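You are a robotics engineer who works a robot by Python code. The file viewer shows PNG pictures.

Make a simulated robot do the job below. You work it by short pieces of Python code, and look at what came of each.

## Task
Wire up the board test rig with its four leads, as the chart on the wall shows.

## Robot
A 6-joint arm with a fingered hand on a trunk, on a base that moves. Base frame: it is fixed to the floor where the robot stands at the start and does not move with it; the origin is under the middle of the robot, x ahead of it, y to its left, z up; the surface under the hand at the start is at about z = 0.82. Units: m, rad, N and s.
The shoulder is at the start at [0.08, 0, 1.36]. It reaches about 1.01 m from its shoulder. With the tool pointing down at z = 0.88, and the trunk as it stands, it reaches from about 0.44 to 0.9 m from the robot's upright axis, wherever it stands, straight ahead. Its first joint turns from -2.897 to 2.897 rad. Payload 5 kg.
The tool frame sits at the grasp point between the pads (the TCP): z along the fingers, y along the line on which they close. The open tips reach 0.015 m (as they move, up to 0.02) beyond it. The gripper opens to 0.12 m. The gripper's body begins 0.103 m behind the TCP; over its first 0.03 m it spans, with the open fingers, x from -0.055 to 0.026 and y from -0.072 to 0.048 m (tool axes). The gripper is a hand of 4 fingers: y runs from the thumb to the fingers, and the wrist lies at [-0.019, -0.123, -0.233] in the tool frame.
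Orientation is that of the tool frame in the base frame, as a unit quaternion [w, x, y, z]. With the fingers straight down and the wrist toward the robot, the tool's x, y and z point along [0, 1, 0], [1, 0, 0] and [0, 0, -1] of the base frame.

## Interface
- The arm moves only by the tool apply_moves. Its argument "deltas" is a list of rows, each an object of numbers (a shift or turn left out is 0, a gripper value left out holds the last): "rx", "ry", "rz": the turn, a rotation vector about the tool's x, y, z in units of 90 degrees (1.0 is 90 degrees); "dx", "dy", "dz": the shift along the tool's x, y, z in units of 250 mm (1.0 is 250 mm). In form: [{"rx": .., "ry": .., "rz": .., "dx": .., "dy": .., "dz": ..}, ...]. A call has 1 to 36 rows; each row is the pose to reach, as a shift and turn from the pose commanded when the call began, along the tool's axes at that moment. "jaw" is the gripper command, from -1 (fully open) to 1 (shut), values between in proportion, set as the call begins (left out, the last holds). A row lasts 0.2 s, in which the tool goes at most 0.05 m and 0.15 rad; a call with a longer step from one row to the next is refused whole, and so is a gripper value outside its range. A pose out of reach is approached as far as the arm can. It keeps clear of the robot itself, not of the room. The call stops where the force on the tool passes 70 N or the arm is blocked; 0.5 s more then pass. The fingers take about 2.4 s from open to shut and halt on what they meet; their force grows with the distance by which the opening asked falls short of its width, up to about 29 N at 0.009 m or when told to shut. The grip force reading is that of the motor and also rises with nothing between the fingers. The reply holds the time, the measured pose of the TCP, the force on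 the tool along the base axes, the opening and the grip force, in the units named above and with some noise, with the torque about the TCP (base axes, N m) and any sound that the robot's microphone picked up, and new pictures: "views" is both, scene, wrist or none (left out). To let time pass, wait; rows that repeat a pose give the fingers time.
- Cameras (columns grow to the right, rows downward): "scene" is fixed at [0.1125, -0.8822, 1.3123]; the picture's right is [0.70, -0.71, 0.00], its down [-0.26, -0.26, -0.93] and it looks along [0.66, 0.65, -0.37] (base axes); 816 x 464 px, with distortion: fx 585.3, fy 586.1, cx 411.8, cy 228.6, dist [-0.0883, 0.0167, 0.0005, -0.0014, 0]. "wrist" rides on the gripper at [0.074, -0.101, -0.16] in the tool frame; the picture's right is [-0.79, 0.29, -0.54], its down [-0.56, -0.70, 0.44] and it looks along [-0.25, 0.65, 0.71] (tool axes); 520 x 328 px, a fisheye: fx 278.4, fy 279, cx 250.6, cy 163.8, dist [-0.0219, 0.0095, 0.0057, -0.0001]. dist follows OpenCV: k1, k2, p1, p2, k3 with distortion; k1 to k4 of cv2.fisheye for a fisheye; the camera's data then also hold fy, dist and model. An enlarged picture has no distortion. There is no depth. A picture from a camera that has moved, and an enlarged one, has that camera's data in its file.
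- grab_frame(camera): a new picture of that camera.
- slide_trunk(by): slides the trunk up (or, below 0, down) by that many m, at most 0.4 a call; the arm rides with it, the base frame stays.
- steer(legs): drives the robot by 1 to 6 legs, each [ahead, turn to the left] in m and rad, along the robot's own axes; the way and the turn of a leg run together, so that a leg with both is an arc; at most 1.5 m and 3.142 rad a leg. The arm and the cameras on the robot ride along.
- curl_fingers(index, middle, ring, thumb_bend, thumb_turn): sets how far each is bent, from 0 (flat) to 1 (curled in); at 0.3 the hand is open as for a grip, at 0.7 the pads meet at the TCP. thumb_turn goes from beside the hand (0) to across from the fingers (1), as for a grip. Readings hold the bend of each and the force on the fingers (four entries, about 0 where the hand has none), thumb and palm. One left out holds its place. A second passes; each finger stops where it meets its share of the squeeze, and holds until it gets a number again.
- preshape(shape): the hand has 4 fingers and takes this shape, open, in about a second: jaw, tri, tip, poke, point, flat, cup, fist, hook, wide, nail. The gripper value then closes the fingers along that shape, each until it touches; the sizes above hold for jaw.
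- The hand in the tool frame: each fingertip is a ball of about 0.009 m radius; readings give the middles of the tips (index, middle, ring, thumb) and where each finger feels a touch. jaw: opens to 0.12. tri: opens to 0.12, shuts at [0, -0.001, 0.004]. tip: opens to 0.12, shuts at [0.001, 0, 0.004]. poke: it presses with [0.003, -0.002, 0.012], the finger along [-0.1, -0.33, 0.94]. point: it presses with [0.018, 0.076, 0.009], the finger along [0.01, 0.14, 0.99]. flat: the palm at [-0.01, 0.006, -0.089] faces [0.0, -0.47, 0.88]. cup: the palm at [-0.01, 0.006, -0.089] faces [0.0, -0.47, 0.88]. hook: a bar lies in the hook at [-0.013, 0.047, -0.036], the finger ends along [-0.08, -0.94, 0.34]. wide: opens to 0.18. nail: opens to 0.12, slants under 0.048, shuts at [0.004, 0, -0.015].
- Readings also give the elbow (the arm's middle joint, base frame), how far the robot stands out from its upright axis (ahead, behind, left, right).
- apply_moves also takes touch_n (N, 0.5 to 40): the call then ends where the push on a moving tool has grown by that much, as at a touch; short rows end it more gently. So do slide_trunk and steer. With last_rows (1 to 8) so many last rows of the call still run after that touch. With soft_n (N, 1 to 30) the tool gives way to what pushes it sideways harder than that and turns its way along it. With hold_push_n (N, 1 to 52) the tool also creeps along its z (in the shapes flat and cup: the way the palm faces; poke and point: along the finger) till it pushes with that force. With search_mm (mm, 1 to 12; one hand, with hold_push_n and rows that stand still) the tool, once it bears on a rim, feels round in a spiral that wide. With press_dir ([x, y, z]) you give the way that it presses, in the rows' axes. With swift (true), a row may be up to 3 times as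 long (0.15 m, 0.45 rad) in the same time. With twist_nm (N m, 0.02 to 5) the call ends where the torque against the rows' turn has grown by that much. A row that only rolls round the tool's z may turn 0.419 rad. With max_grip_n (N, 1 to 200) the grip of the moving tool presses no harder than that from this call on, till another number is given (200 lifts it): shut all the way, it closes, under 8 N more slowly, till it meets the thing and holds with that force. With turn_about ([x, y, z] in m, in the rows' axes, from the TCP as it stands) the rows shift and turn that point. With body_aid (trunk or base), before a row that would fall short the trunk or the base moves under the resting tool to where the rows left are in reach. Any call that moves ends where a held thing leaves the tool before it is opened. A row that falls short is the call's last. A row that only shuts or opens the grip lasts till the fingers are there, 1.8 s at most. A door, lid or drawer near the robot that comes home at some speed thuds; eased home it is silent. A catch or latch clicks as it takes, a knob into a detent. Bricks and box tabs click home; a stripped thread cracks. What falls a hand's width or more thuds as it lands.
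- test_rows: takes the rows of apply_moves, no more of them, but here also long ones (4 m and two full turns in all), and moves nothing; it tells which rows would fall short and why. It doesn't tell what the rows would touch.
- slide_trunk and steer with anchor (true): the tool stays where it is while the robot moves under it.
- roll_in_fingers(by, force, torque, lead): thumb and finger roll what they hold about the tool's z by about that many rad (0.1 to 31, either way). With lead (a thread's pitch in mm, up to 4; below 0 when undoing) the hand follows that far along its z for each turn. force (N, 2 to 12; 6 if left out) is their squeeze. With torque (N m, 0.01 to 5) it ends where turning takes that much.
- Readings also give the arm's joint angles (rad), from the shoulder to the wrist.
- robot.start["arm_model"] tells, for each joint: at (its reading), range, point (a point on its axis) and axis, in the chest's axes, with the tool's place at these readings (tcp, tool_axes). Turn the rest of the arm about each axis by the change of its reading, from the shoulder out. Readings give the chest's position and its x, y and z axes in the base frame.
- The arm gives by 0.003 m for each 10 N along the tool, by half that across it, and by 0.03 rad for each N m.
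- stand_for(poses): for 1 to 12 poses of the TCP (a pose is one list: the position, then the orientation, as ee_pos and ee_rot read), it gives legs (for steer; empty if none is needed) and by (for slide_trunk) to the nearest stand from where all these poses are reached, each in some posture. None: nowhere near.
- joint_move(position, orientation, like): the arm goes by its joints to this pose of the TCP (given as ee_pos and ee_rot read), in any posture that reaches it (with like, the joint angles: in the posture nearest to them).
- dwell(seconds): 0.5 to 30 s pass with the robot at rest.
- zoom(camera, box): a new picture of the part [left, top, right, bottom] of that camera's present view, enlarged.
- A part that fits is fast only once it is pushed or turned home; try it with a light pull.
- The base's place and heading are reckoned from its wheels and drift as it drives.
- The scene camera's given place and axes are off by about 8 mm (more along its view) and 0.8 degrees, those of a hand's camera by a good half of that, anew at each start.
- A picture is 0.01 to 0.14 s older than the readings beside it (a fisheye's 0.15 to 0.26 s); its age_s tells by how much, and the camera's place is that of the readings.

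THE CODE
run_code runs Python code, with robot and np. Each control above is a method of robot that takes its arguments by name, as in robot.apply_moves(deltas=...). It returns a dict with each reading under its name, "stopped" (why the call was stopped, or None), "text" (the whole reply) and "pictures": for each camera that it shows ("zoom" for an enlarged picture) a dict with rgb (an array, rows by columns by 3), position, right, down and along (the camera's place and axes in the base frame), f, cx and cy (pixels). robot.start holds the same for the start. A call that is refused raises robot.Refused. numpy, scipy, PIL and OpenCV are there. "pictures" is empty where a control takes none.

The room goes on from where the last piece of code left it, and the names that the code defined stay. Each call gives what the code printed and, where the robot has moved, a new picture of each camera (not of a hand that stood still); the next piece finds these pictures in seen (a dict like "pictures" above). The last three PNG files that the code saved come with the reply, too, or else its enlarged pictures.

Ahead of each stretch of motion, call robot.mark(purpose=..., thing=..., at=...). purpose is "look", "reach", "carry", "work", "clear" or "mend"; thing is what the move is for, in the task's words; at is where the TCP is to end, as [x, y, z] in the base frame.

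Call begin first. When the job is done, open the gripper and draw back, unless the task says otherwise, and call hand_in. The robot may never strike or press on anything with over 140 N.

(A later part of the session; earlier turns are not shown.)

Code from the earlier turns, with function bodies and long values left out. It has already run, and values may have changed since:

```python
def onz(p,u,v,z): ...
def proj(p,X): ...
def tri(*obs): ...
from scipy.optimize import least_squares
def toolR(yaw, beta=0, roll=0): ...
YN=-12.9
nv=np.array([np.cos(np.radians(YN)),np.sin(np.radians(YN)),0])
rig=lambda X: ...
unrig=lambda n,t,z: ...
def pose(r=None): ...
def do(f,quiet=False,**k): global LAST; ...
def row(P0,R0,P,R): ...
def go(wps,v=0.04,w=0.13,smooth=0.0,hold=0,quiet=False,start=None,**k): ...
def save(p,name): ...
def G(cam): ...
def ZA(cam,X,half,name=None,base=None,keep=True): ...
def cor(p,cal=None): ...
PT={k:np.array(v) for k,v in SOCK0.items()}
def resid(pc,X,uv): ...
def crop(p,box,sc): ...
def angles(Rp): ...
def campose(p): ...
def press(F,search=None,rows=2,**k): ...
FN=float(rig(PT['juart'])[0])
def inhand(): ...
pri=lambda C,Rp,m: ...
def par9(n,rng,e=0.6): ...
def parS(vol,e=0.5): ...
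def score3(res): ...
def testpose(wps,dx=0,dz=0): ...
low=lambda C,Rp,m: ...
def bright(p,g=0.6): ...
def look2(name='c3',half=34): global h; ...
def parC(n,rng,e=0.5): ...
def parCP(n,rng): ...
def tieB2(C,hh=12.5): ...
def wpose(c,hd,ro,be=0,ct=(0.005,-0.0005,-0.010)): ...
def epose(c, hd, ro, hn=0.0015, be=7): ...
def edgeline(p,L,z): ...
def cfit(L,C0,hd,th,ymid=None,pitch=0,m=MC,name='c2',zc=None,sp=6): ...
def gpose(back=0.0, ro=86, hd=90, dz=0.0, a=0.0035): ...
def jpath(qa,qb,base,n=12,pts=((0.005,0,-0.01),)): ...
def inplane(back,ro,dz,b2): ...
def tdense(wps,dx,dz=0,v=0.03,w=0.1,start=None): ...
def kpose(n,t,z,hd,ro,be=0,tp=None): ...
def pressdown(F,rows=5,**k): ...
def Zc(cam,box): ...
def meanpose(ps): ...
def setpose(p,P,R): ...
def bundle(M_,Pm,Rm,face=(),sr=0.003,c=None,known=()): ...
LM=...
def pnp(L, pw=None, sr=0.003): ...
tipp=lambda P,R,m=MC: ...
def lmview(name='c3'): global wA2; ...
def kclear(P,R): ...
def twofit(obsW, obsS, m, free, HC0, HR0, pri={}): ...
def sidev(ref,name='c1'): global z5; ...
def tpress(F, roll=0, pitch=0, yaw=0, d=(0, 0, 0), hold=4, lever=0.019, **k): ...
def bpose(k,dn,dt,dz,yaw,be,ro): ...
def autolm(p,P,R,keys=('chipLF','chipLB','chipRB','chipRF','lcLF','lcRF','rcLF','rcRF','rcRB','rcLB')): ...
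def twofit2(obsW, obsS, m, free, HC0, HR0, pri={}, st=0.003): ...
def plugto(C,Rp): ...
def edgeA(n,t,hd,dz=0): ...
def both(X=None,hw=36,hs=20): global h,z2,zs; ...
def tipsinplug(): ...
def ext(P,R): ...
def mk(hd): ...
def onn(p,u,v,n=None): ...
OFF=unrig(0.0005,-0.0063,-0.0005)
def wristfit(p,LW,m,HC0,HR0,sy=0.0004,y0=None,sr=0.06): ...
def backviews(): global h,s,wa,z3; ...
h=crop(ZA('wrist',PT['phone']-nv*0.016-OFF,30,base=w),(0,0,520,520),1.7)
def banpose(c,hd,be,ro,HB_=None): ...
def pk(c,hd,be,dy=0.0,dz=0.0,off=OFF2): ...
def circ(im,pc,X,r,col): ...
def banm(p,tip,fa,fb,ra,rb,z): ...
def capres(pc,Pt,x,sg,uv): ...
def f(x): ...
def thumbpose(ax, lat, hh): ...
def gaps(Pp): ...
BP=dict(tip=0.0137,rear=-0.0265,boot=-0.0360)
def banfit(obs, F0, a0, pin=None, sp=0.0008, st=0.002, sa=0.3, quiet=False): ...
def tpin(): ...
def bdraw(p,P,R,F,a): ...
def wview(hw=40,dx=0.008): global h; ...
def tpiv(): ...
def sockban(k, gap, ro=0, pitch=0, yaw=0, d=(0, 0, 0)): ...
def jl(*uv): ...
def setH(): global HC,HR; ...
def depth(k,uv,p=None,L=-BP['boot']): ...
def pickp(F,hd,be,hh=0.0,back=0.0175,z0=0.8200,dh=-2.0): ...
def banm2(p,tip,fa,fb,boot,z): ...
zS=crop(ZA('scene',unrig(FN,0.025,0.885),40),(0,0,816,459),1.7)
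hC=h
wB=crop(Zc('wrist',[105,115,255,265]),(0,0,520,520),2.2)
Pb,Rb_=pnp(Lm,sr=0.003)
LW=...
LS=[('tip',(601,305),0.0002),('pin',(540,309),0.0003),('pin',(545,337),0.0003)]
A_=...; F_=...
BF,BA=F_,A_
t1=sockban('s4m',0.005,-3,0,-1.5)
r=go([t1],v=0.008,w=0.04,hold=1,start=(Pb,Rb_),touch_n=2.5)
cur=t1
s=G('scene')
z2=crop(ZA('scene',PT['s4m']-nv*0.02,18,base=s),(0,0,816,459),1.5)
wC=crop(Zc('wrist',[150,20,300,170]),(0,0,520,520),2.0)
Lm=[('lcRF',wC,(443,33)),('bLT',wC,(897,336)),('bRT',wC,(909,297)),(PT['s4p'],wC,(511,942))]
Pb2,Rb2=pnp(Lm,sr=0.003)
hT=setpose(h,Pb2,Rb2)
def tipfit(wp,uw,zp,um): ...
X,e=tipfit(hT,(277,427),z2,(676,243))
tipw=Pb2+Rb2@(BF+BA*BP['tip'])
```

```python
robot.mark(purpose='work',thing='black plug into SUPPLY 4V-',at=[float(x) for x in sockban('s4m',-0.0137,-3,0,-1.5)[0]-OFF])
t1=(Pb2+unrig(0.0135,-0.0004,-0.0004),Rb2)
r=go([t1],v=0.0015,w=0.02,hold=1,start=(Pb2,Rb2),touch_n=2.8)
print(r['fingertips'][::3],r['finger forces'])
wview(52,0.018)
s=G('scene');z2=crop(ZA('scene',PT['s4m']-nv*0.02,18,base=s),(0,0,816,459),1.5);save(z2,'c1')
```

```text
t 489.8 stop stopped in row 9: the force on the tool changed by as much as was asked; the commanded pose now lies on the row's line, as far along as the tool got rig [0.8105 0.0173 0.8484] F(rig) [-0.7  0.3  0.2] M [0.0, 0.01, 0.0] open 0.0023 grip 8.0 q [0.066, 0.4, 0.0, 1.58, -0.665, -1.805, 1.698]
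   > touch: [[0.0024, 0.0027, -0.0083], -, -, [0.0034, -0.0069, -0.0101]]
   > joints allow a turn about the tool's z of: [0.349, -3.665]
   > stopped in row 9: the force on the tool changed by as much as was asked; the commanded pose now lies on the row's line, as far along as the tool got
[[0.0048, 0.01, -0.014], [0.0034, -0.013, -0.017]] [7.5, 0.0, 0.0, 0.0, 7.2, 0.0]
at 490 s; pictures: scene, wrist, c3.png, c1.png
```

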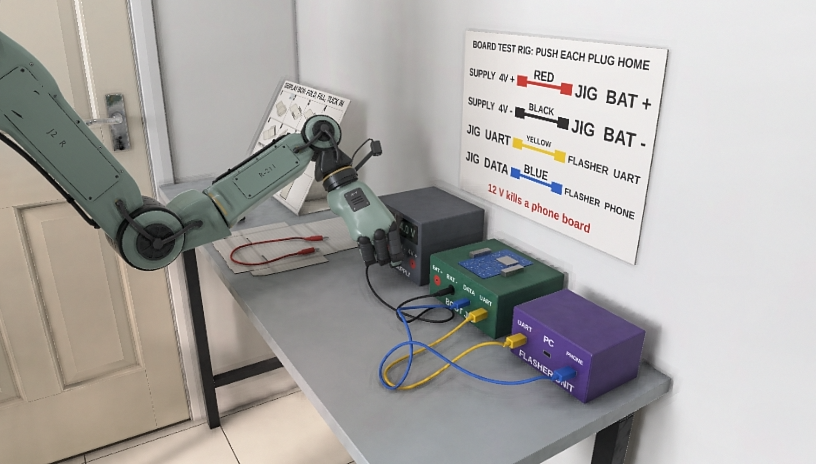

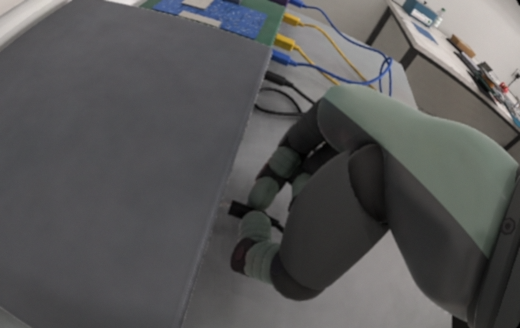

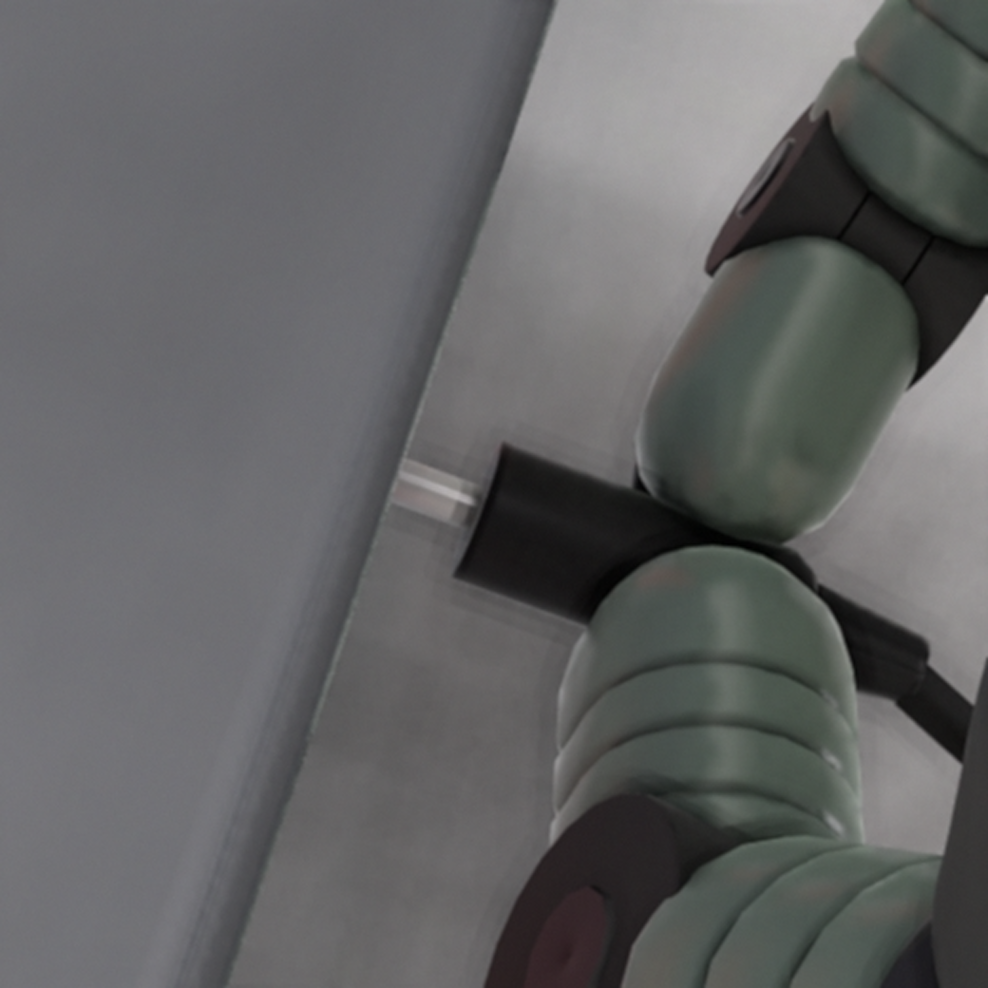

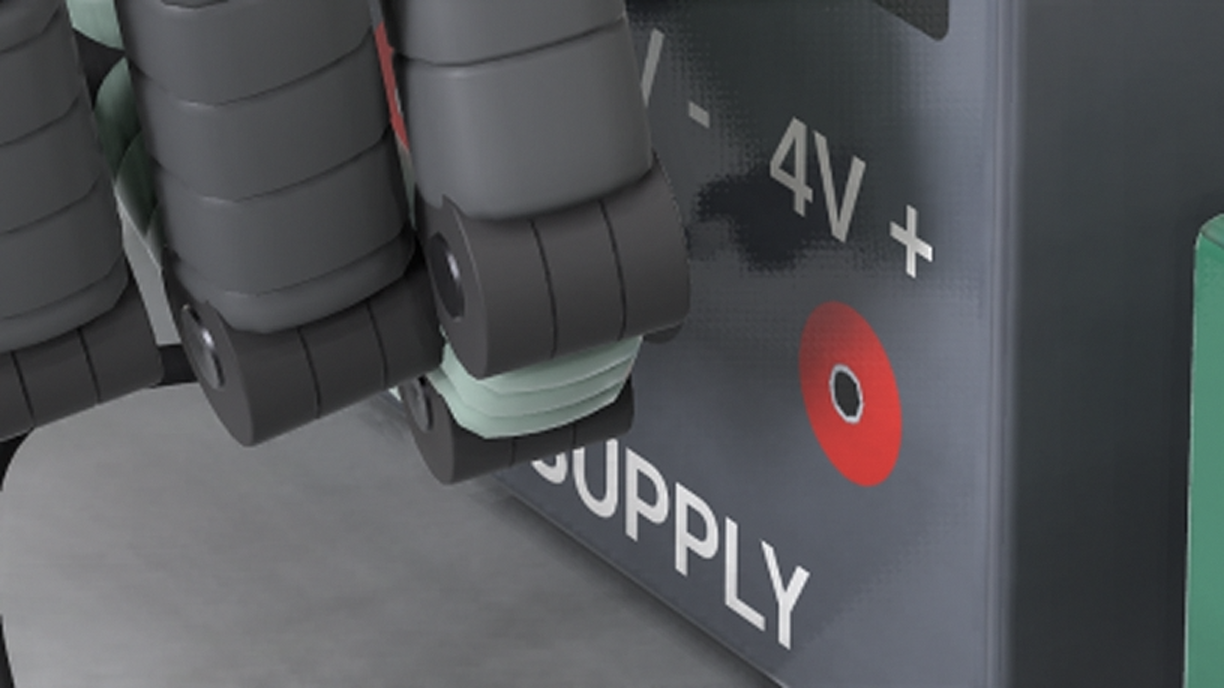

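```python
setH()
r=tpress(7,d=(0,0,-0.0008),hold=7,lever=0.010)
wview(52,0.018)
s=G('scene');z2=crop(ZA('scene',PT['s4m']-nv*0.02,18,base=s),(0,0,816,459),1.5);save(z2,'c1')
```

```text
t 491.6 stop None rig [0.8141 0.0182 0.8464] F(rig) [-3.5 -0.8 -0.2] M [-0.04, -0.04, 0.02] open 0.0021 grip 11.8 q [0.068, 0.41, 0.0, 1.56, -0.663, -1.798, 1.703]
   > mean force: [-3.74, 0.9, 0.27]
   > touch: [[0.0023, 0.0032, -0.0096], -, -, [0.0021, -0.0071, -0.0085]]
   > joints allow a turn about the tool's z of: [0.349, -3.84]
moved [ 3.6  0.9 -2. ] [10.8, 0.1, 0.0, 0.0, 10.1, 0.1] [[0.0068, 0.009, -0.0144], [0.0024, -0.0144, -0.0173]] [[0.0023, 0.0032, -0.0096], None, None, [0.0021, -0.0071, -0.0085]]
at 492 s; pictures: scene, wrist, c3.png, c1.png
```

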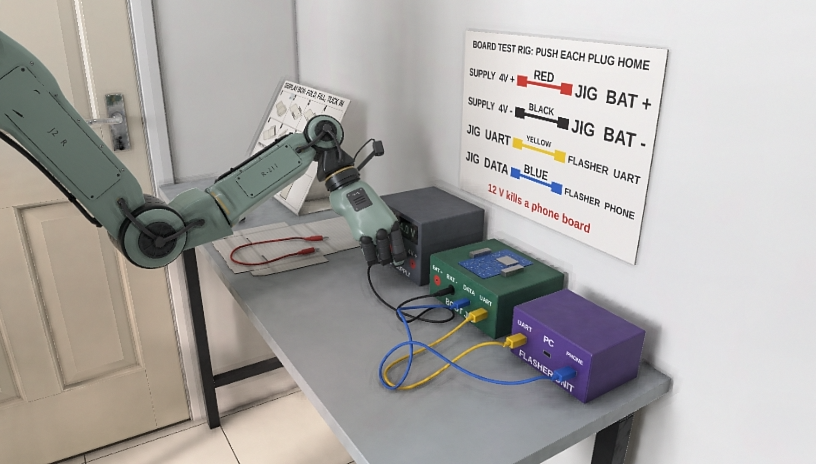

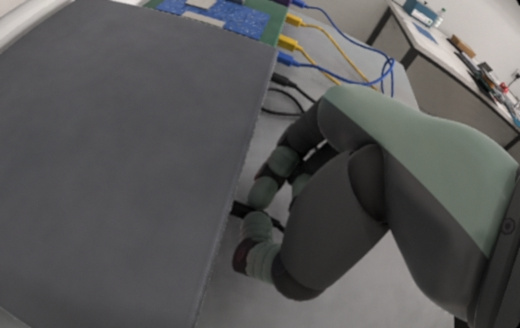

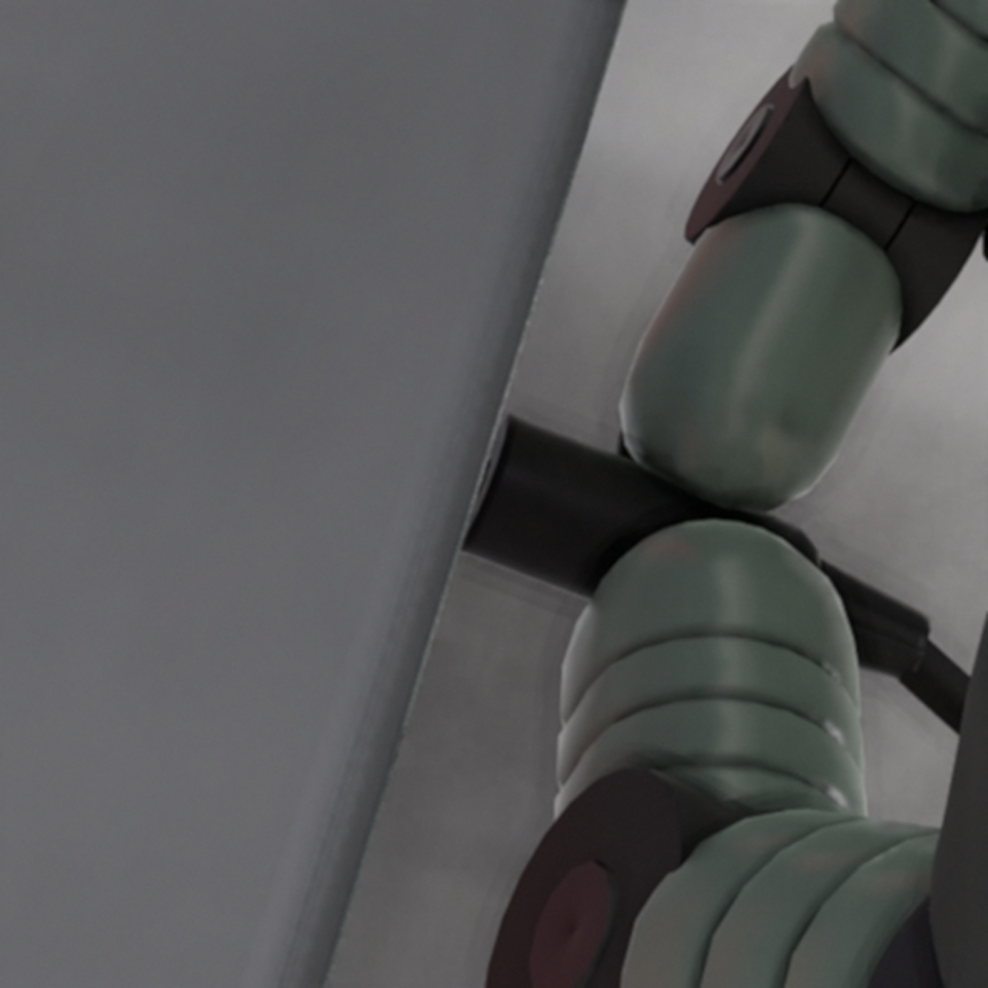

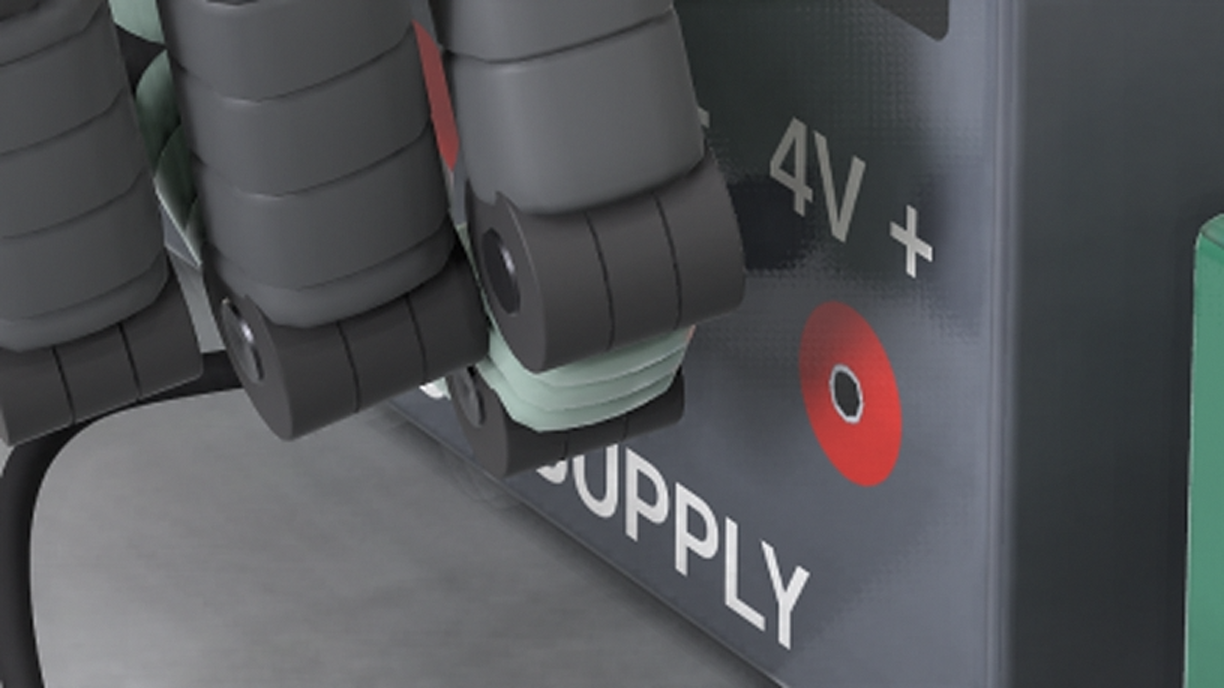

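```python
r=tpress(14,d=(0,0.0003,-0.0012),hold=9,lever=0.006,max_grip_n=13)
wview(52,0.018)
s=G('scene');z2=crop(ZA('scene',PT['s4m']-nv*0.02,18,base=s),(0,0,816,459),1.5);save(z2,'c1')
```

```text
t 493.8 stop None rig [0.818  0.019  0.8471] F(rig) [-11.1  -0.7   2.7] M [-0.01, -0.12, 0.02] open 0.0026 grip 13.2 q [0.072, 0.424, 0.0, 1.536, -0.656, -1.792, 1.7]
   > mean force: [-9.85, 1.24, 2.29]
   > touch: [[0.0053, 0.0029, -0.0092], -, -, [0.0031, -0.0069, -0.0091]]
   > joints allow a turn about the tool's z of: [0.524, -3.84]
moved [3.9 0.8 0.7] [15.6, 0.1, 0.1, 0.0, 13.4, 0.1] [[0.0071, 0.0096, -0.0135], [0.0024, -0.0144, -0.0173]] [[0.0053, 0.0029, -0.0092], None, None, [0.0031, -0.0069, -0.0091]]
at 494 s; pictures: scene, wrist, c3.png, c1.png
```

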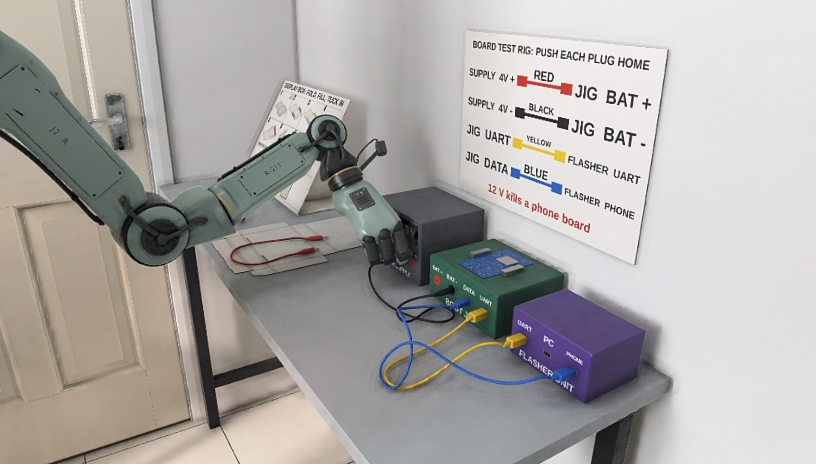

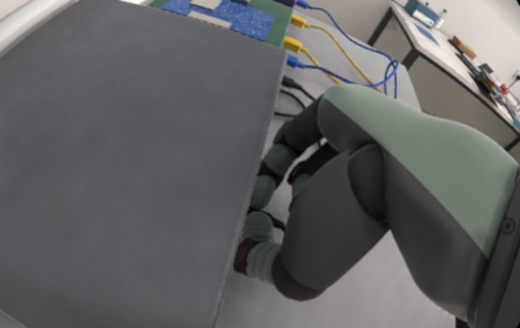

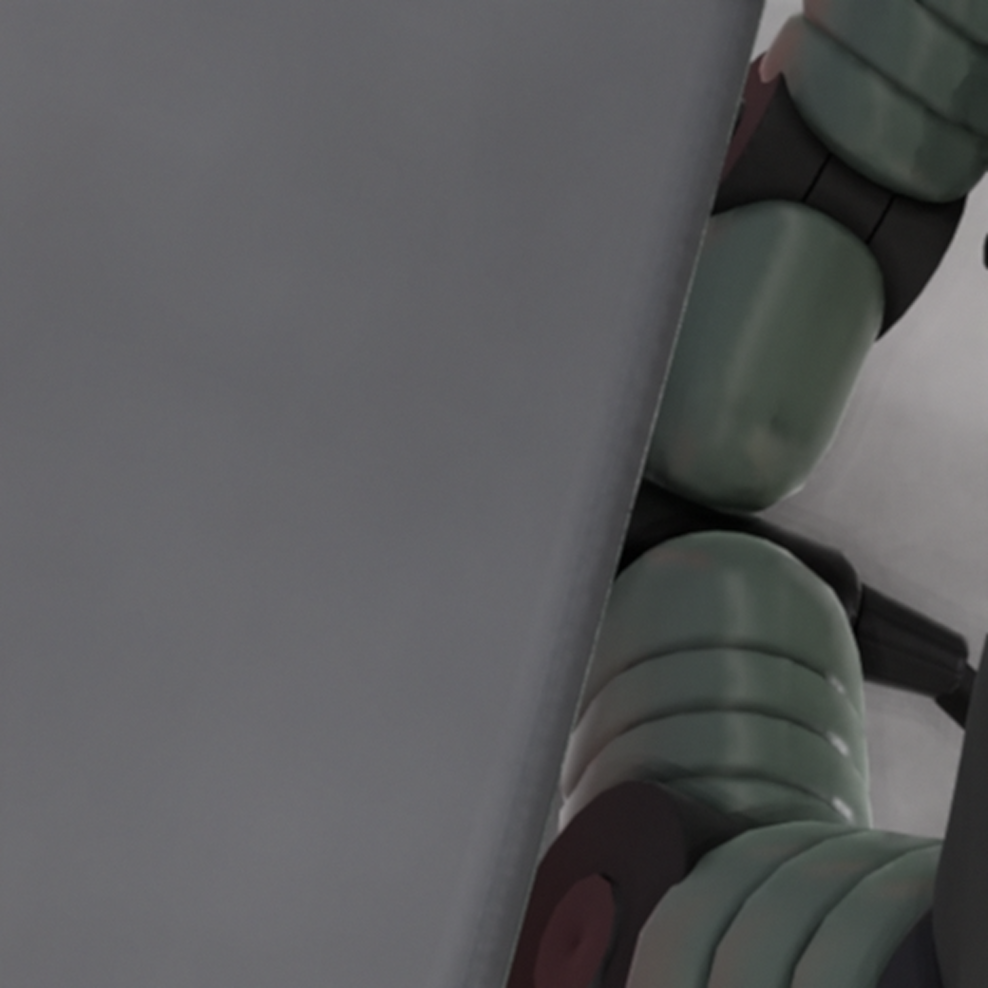

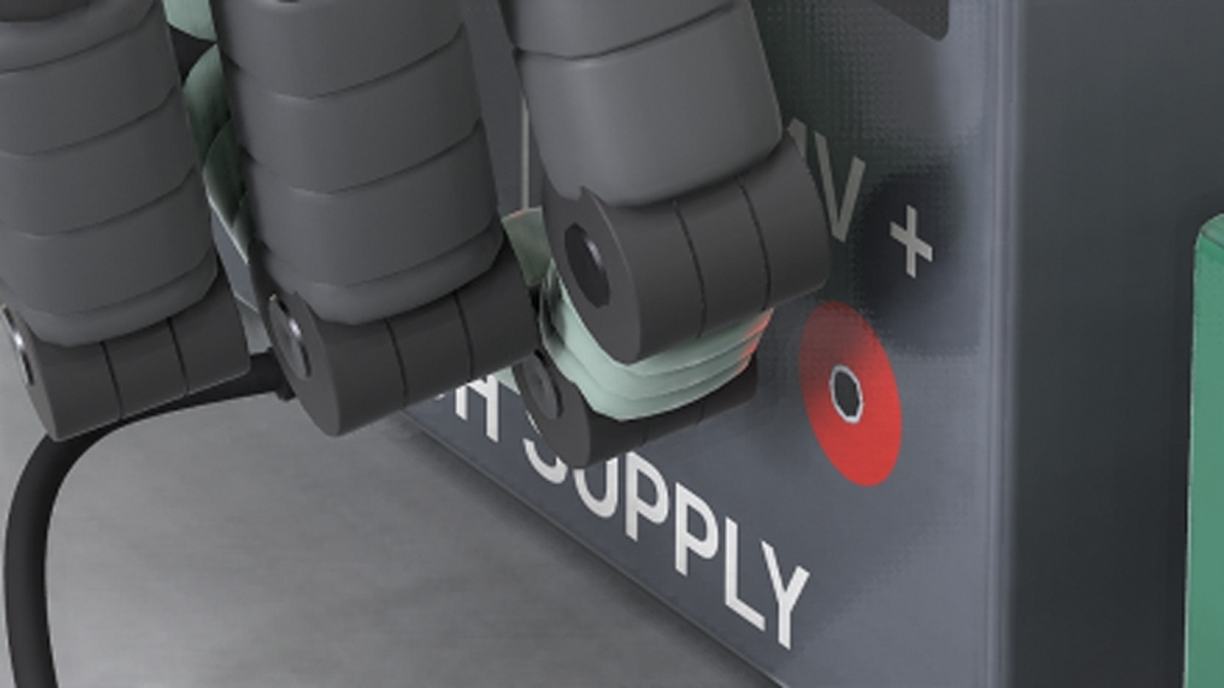

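```python
depth('s4m',(279,373))
Pw,Rw=campose(h);print(rig(Pw),angles(Rw))
hT=setpose(h,Pw+unrig(0.0003,-0.0055,0.0003),Rw)
X,e=tri((cor(hT),957,670),(cor(z2),279,373));print((rig(X-PT['s4m'])*1000).round(1),e)
wC=crop(Zc('wrist',[170,10,320,160]),(0,0,520,520),2.0);save(wC,'c2')
save(bright(crop(z2,(150,200,700,500),2.2),0.5),'c1')
```

```text
gap 4.7 mm, boot off axis (as height) -3.1 mm
[0.82   0.0174 0.8464] yaw(rig) -5.2 pitch 16.4 left side up -3.2
[-41.6  -0.7  -2.6] [0.0005, 0.0005]
at 494 s; pictures: c2.png, c1.png
```

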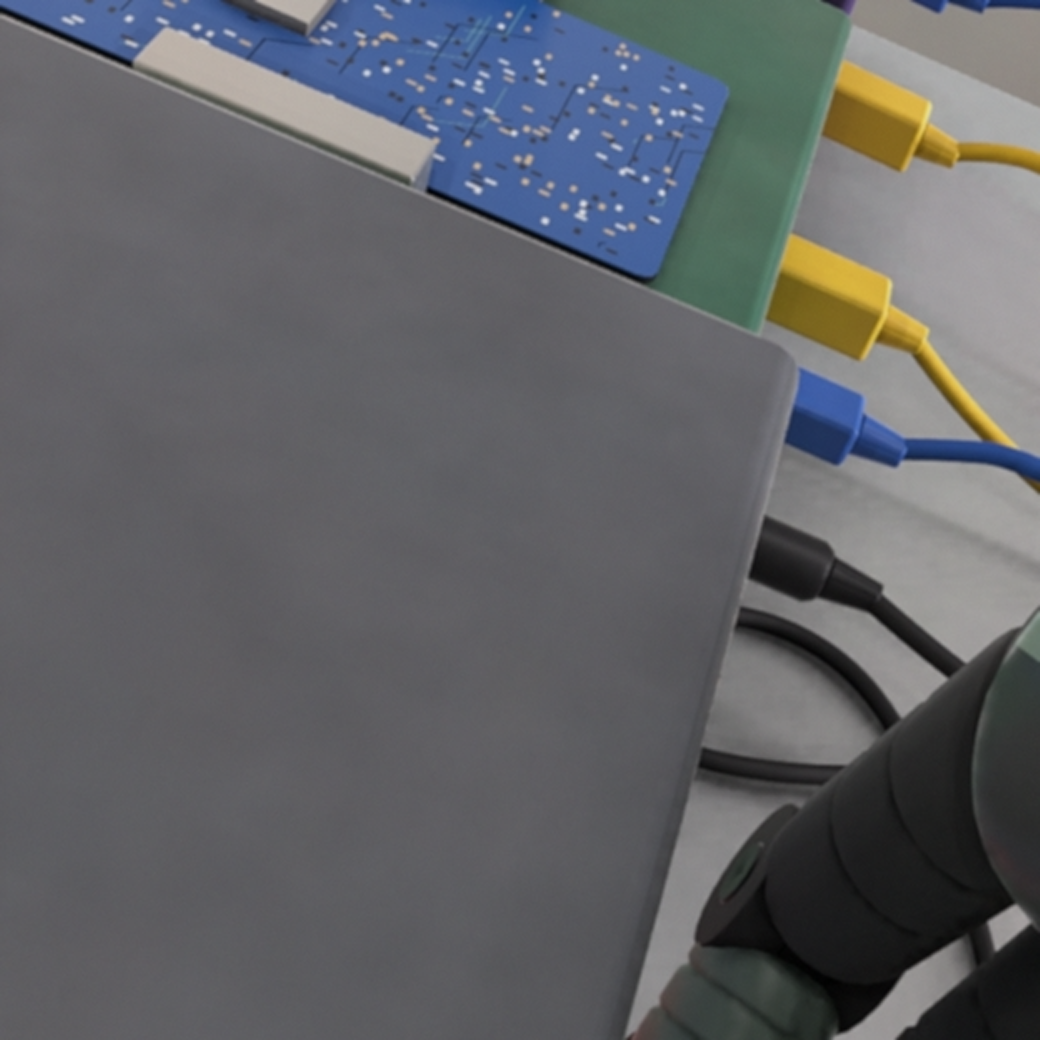

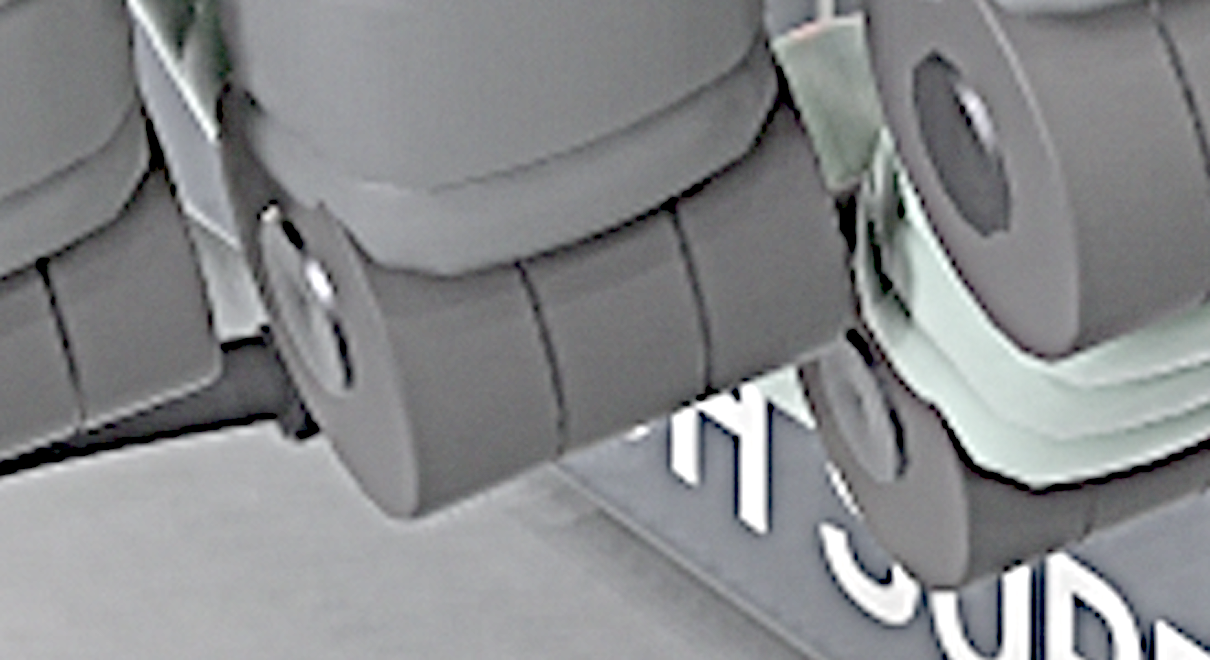

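```python
r=tpress(15,d=(0,0.0003,0.0019),hold=6,lever=0.006)
wview(52,0.018)
s=G('scene');z2=crop(ZA('scene',PT['s4m']-nv*0.02,18,base=s),(0,0,816,459),1.5);save(z2,'c1')
```

```text
t 495.5 stop None rig [0.825  0.0175 0.8479] F(rig) [-9.8 -1.3  0.5] M [0.02, -0.1, -0.01] open 0.0028 grip 12.9 q [0.073, 0.44, 0.0, 1.517, -0.654, -1.789, 1.702]
   > mean force: [-9.69, 0.49, 0.52]
   > touch: [[0.0045, 0.0029, -0.0082], -, -, [0.0044, -0.007, -0.0079]]
   > joints allow a turn about the tool's z of: [0.524, -3.84]
moved [ 7.  -1.5  0.8] [15.9, 0.0, 0.0, 0.0, 13.3, 0.1] [[0.0071, 0.0096, -0.0135], [0.0046, -0.0146, -0.0172]] [[0.0045, 0.0029, -0.0082], None, None, [0.0044, -0.007, -0.0079]]
at 496 s; pictures: scene, wrist, c3.png, c1.png
```

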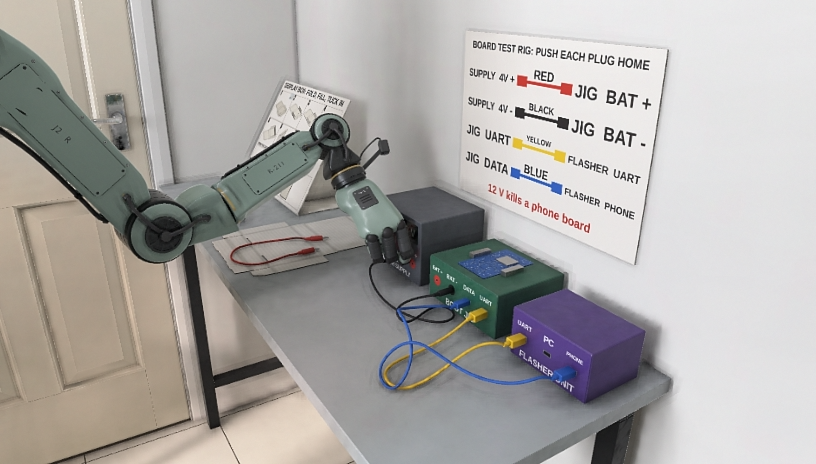

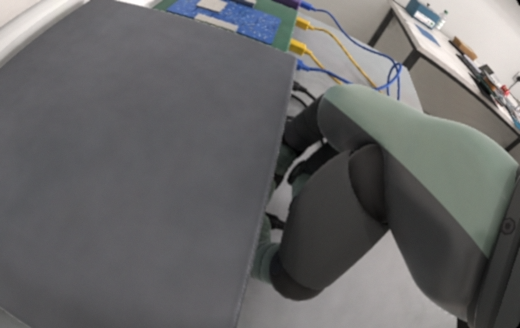

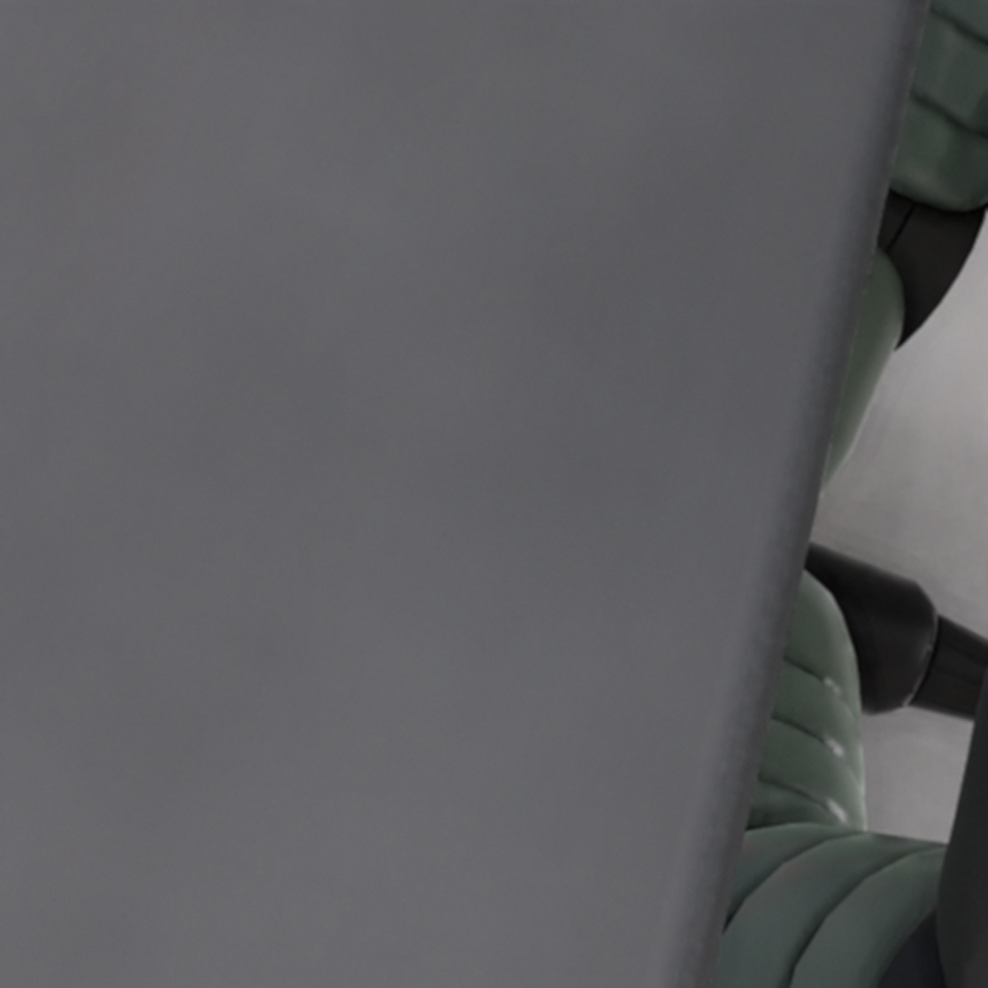

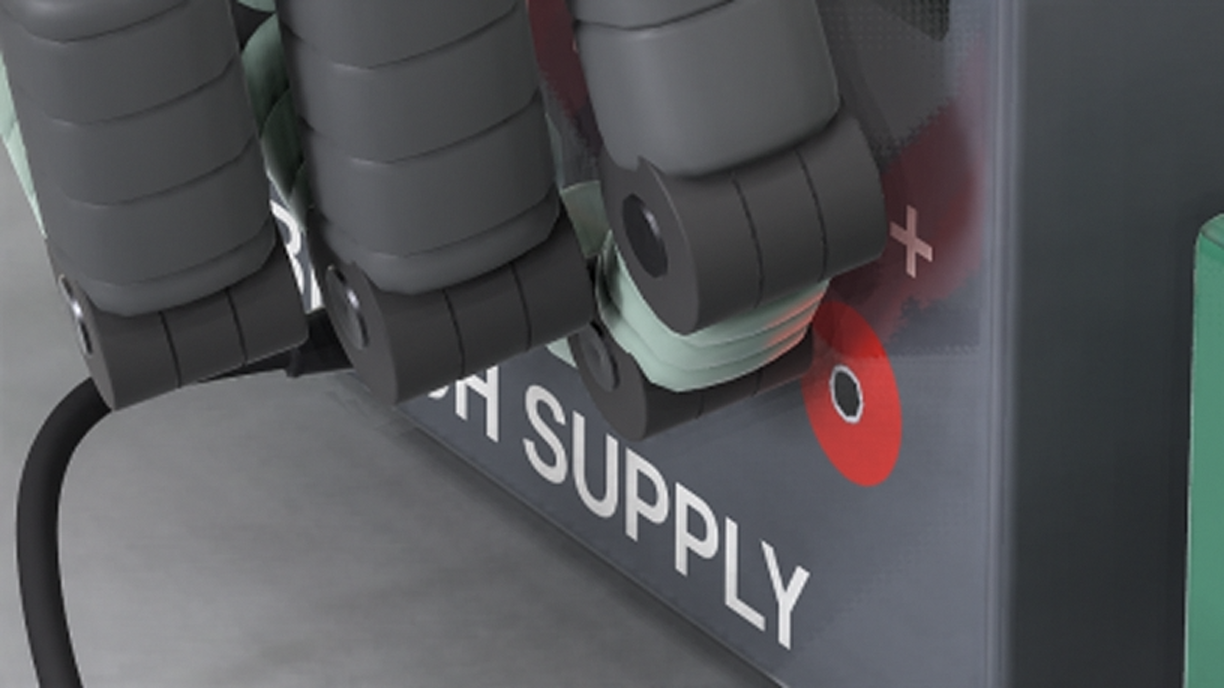

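```python
depth('s4m',(288,350))
robot.mark(purpose='mend',thing='black plug in SUPPLY 4V-, deeper grip after the nails slid',at=[float(x) for x in pose()[0]+unrig(-0.0095,0,-0.0062)])
P,R=pose()
r=do(robot.apply_moves,deltas=[row(P,R,P-nv*0.001,R)]*3,jaw=0.74);print(r['finger forces'],r['fingertips'][::3])
Pw,Rw=campose(G('wrist'));Pm=(Pw+pose()[0])/2;print(rig(Pm))
tgt=unrig(0.8168,0.0180,0.8416)
r=go([(tgt,toolR(YN-4,14,2))],v=0.005,w=0.03,start=(Pm,Rw),touch_n=2.5,hold=1)
wview(52,0.012) if r.get('touch') and r['touch'][0] and r['touch'][3] else both(PT['s4m']-nv*0.02-OFF,46,18)
```

```text
gap 3.6 mm, boot off axis (as height) -0.9 mm
t 496.8 stop None rig [0.8273 0.0186 0.847 ] F(rig) [-0.2  0.8  0. ] M [0.03, 0.01, -0.02] open 0.016 grip 0.2 q [0.073, 0.445, 0.0, 1.508, -0.654, -1.784, 1.703]
   > mean force: [-1.0, -0.43, 1.16]
   > joints allow a turn about the tool's z of: [0.524, -3.84]
[0.1, 0.0, 0.1, 0.1, 0.0, 0.0] [[0.0064, 0.017, -0.0139], [0.0029, -0.0192, -0.0165]]
[0.8284 0.0181 0.8467]
t 498.3 stop None rig [0.817  0.018  0.8428] F(rig) [-0.1  0.5 -0.3] M [0.0, 0.0, 0.01] open 0.016 grip 0.0 q [0.065, 0.435, 0.0, 1.51, -0.674, -1.813, 1.682]
   > joints allow a turn about the tool's z of: [0.349, -3.84]
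[[0.0044, 0.0166, -0.0143], [0.0028, -0.0181, -0.0164]] [0.0, 0.1, 0.1, 0.0, 0.0, 0.1] None
at 498 s; pictures: scene, wrist, c3.png, c1.png
```

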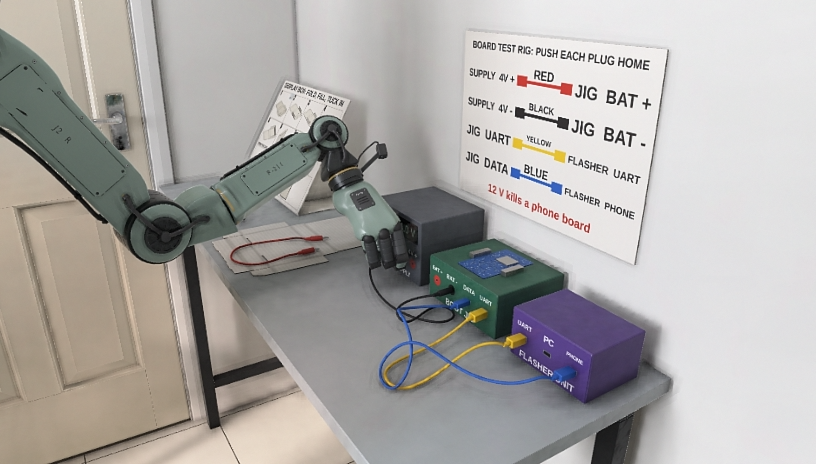

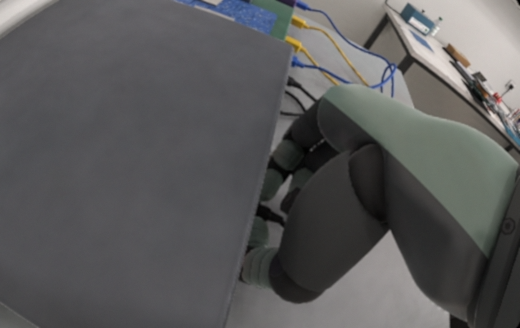

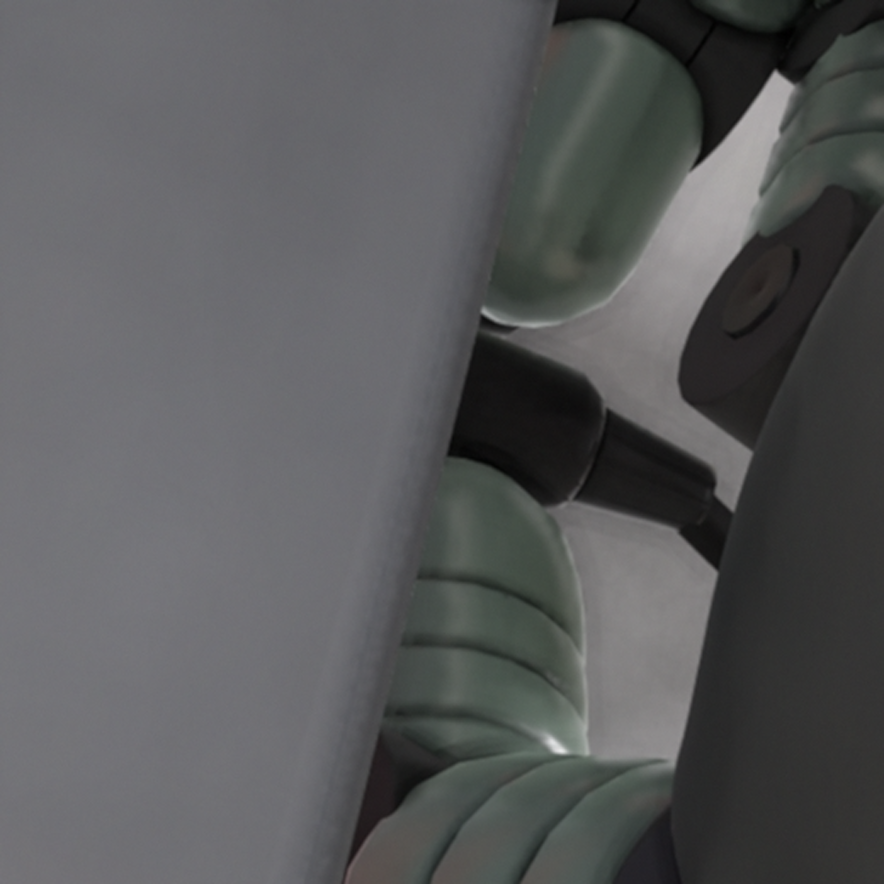

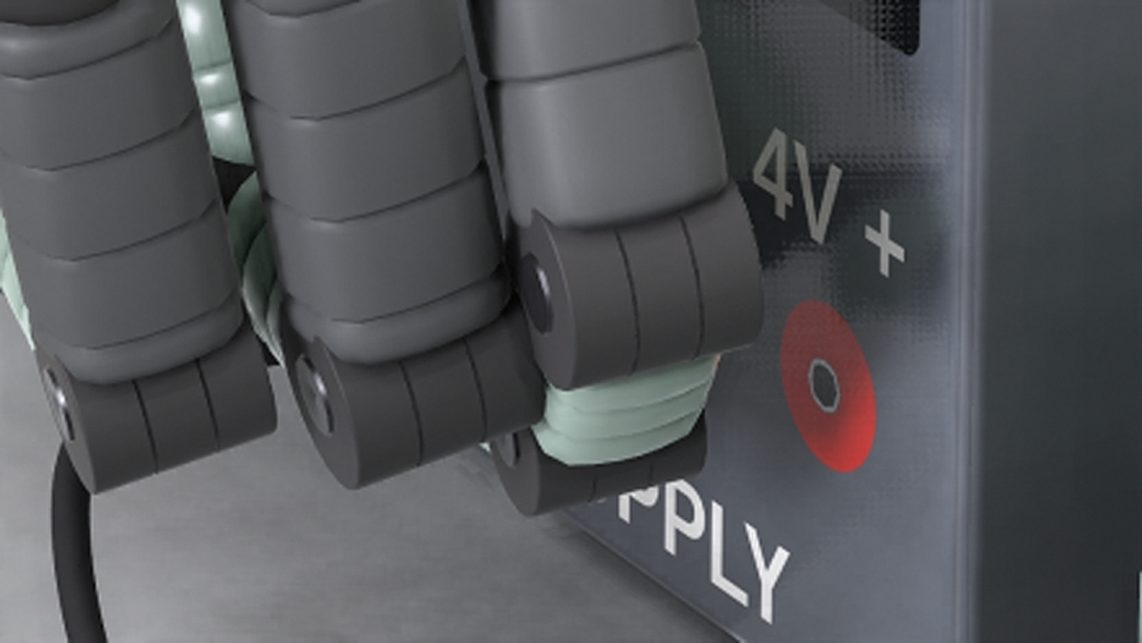

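```python
Pw,Rw=campose(h);X=onz(cor(h),701,496,0.8568);print('boot in tool',(Rw.T@(X-Pw)*1000).round(1),rig(X))
r=do(robot.apply_moves,deltas=[{}]*7,jaw=1,max_grip_n=13)
print(r['fingertips'][::3],r['finger forces'],tpiv())
```

```text
boot in tool [-15.    1.3 -18. ] [0.7974 0.0182 0.8568]
t 500.5 stop None rig [0.8173 0.0179 0.8428] F(rig) [0.6 0.2 0. ] M [0.0, -0.03, -0.02] open 0.0059 grip 12.7 q [0.065, 0.436, 0.0, 1.51, -0.674, -1.812, 1.684]
   > mean force: [-0.13, -0.05, 0.15]
   > touch: [[0.0044, 0.0037, -0.0158], -, -, [0.0026, -0.0075, -0.0154]]
   > joints allow a turn about the tool's z of: [0.349, -3.84]
[[0.0054, 0.0099, -0.0153], [0.0028, -0.0139, -0.0175]] [9.6, 0.1, 0.1, 0.1, 9.6, 0.0] [ 0.0032 -0.0019 -0.0152]
at 501 s; pictures: scene, wrist
```

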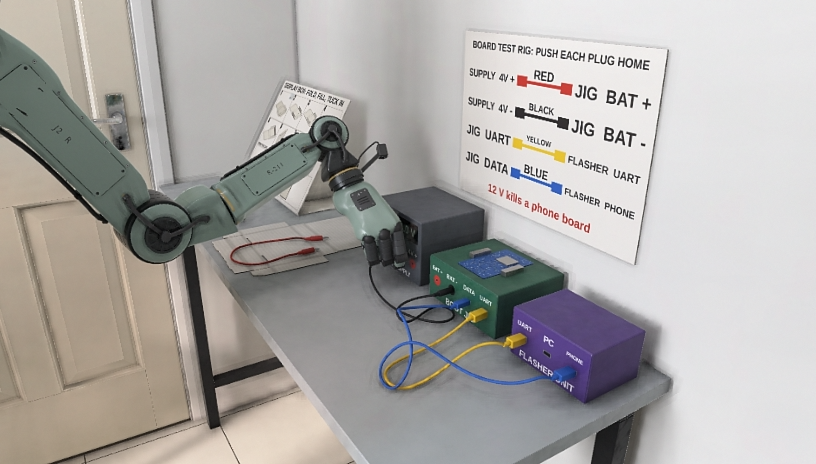

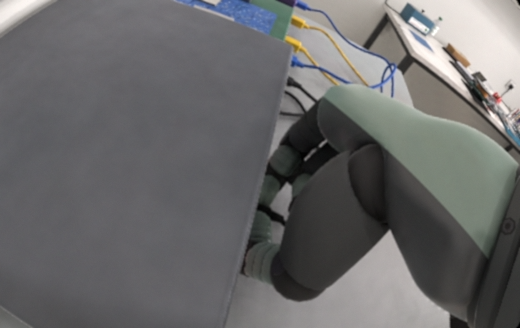

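```python
robot.mark(purpose='work',thing='black plug home in SUPPLY 4V-',at=[float(x) for x in pose()[0]+nv*0.005])
r=press(15,rows=9)
s=G('scene');z2=crop(ZA('scene',PT['s4m']-nv*0.02,18,base=s),(0,0,816,459),1.5);save(z2,'c1');wview(52,0.0)
```

```text
t 502.8 stop None rig [0.8227 0.0173 0.8423] F(rig) [-8.5 -0.   1. ] M [-0.07, -0.17, 0.05] open 0.0059 grip 13.0 q [0.066, 0.454, 0.0, 1.477, -0.672, -1.801, 1.691]
   > mean force: [-9.09, 1.57, 0.13]
   > touch: [[0.0049, 0.0036, -0.0145], -, -, [0.0017, -0.0058, -0.0169]]
   > joints allow a turn about the tool's z of: [0.524, -3.84]
   > heard: snap
moved [ 5.4 -0.6 -0.5] [10.1, 0.1, 0.0, 0.0, 11.4, 0.0] [[0.0054, 0.0099, -0.0153], [0.0025, -0.0138, -0.0178]]
at 503 s; pictures: scene, wrist, c1.png, c3.png
```

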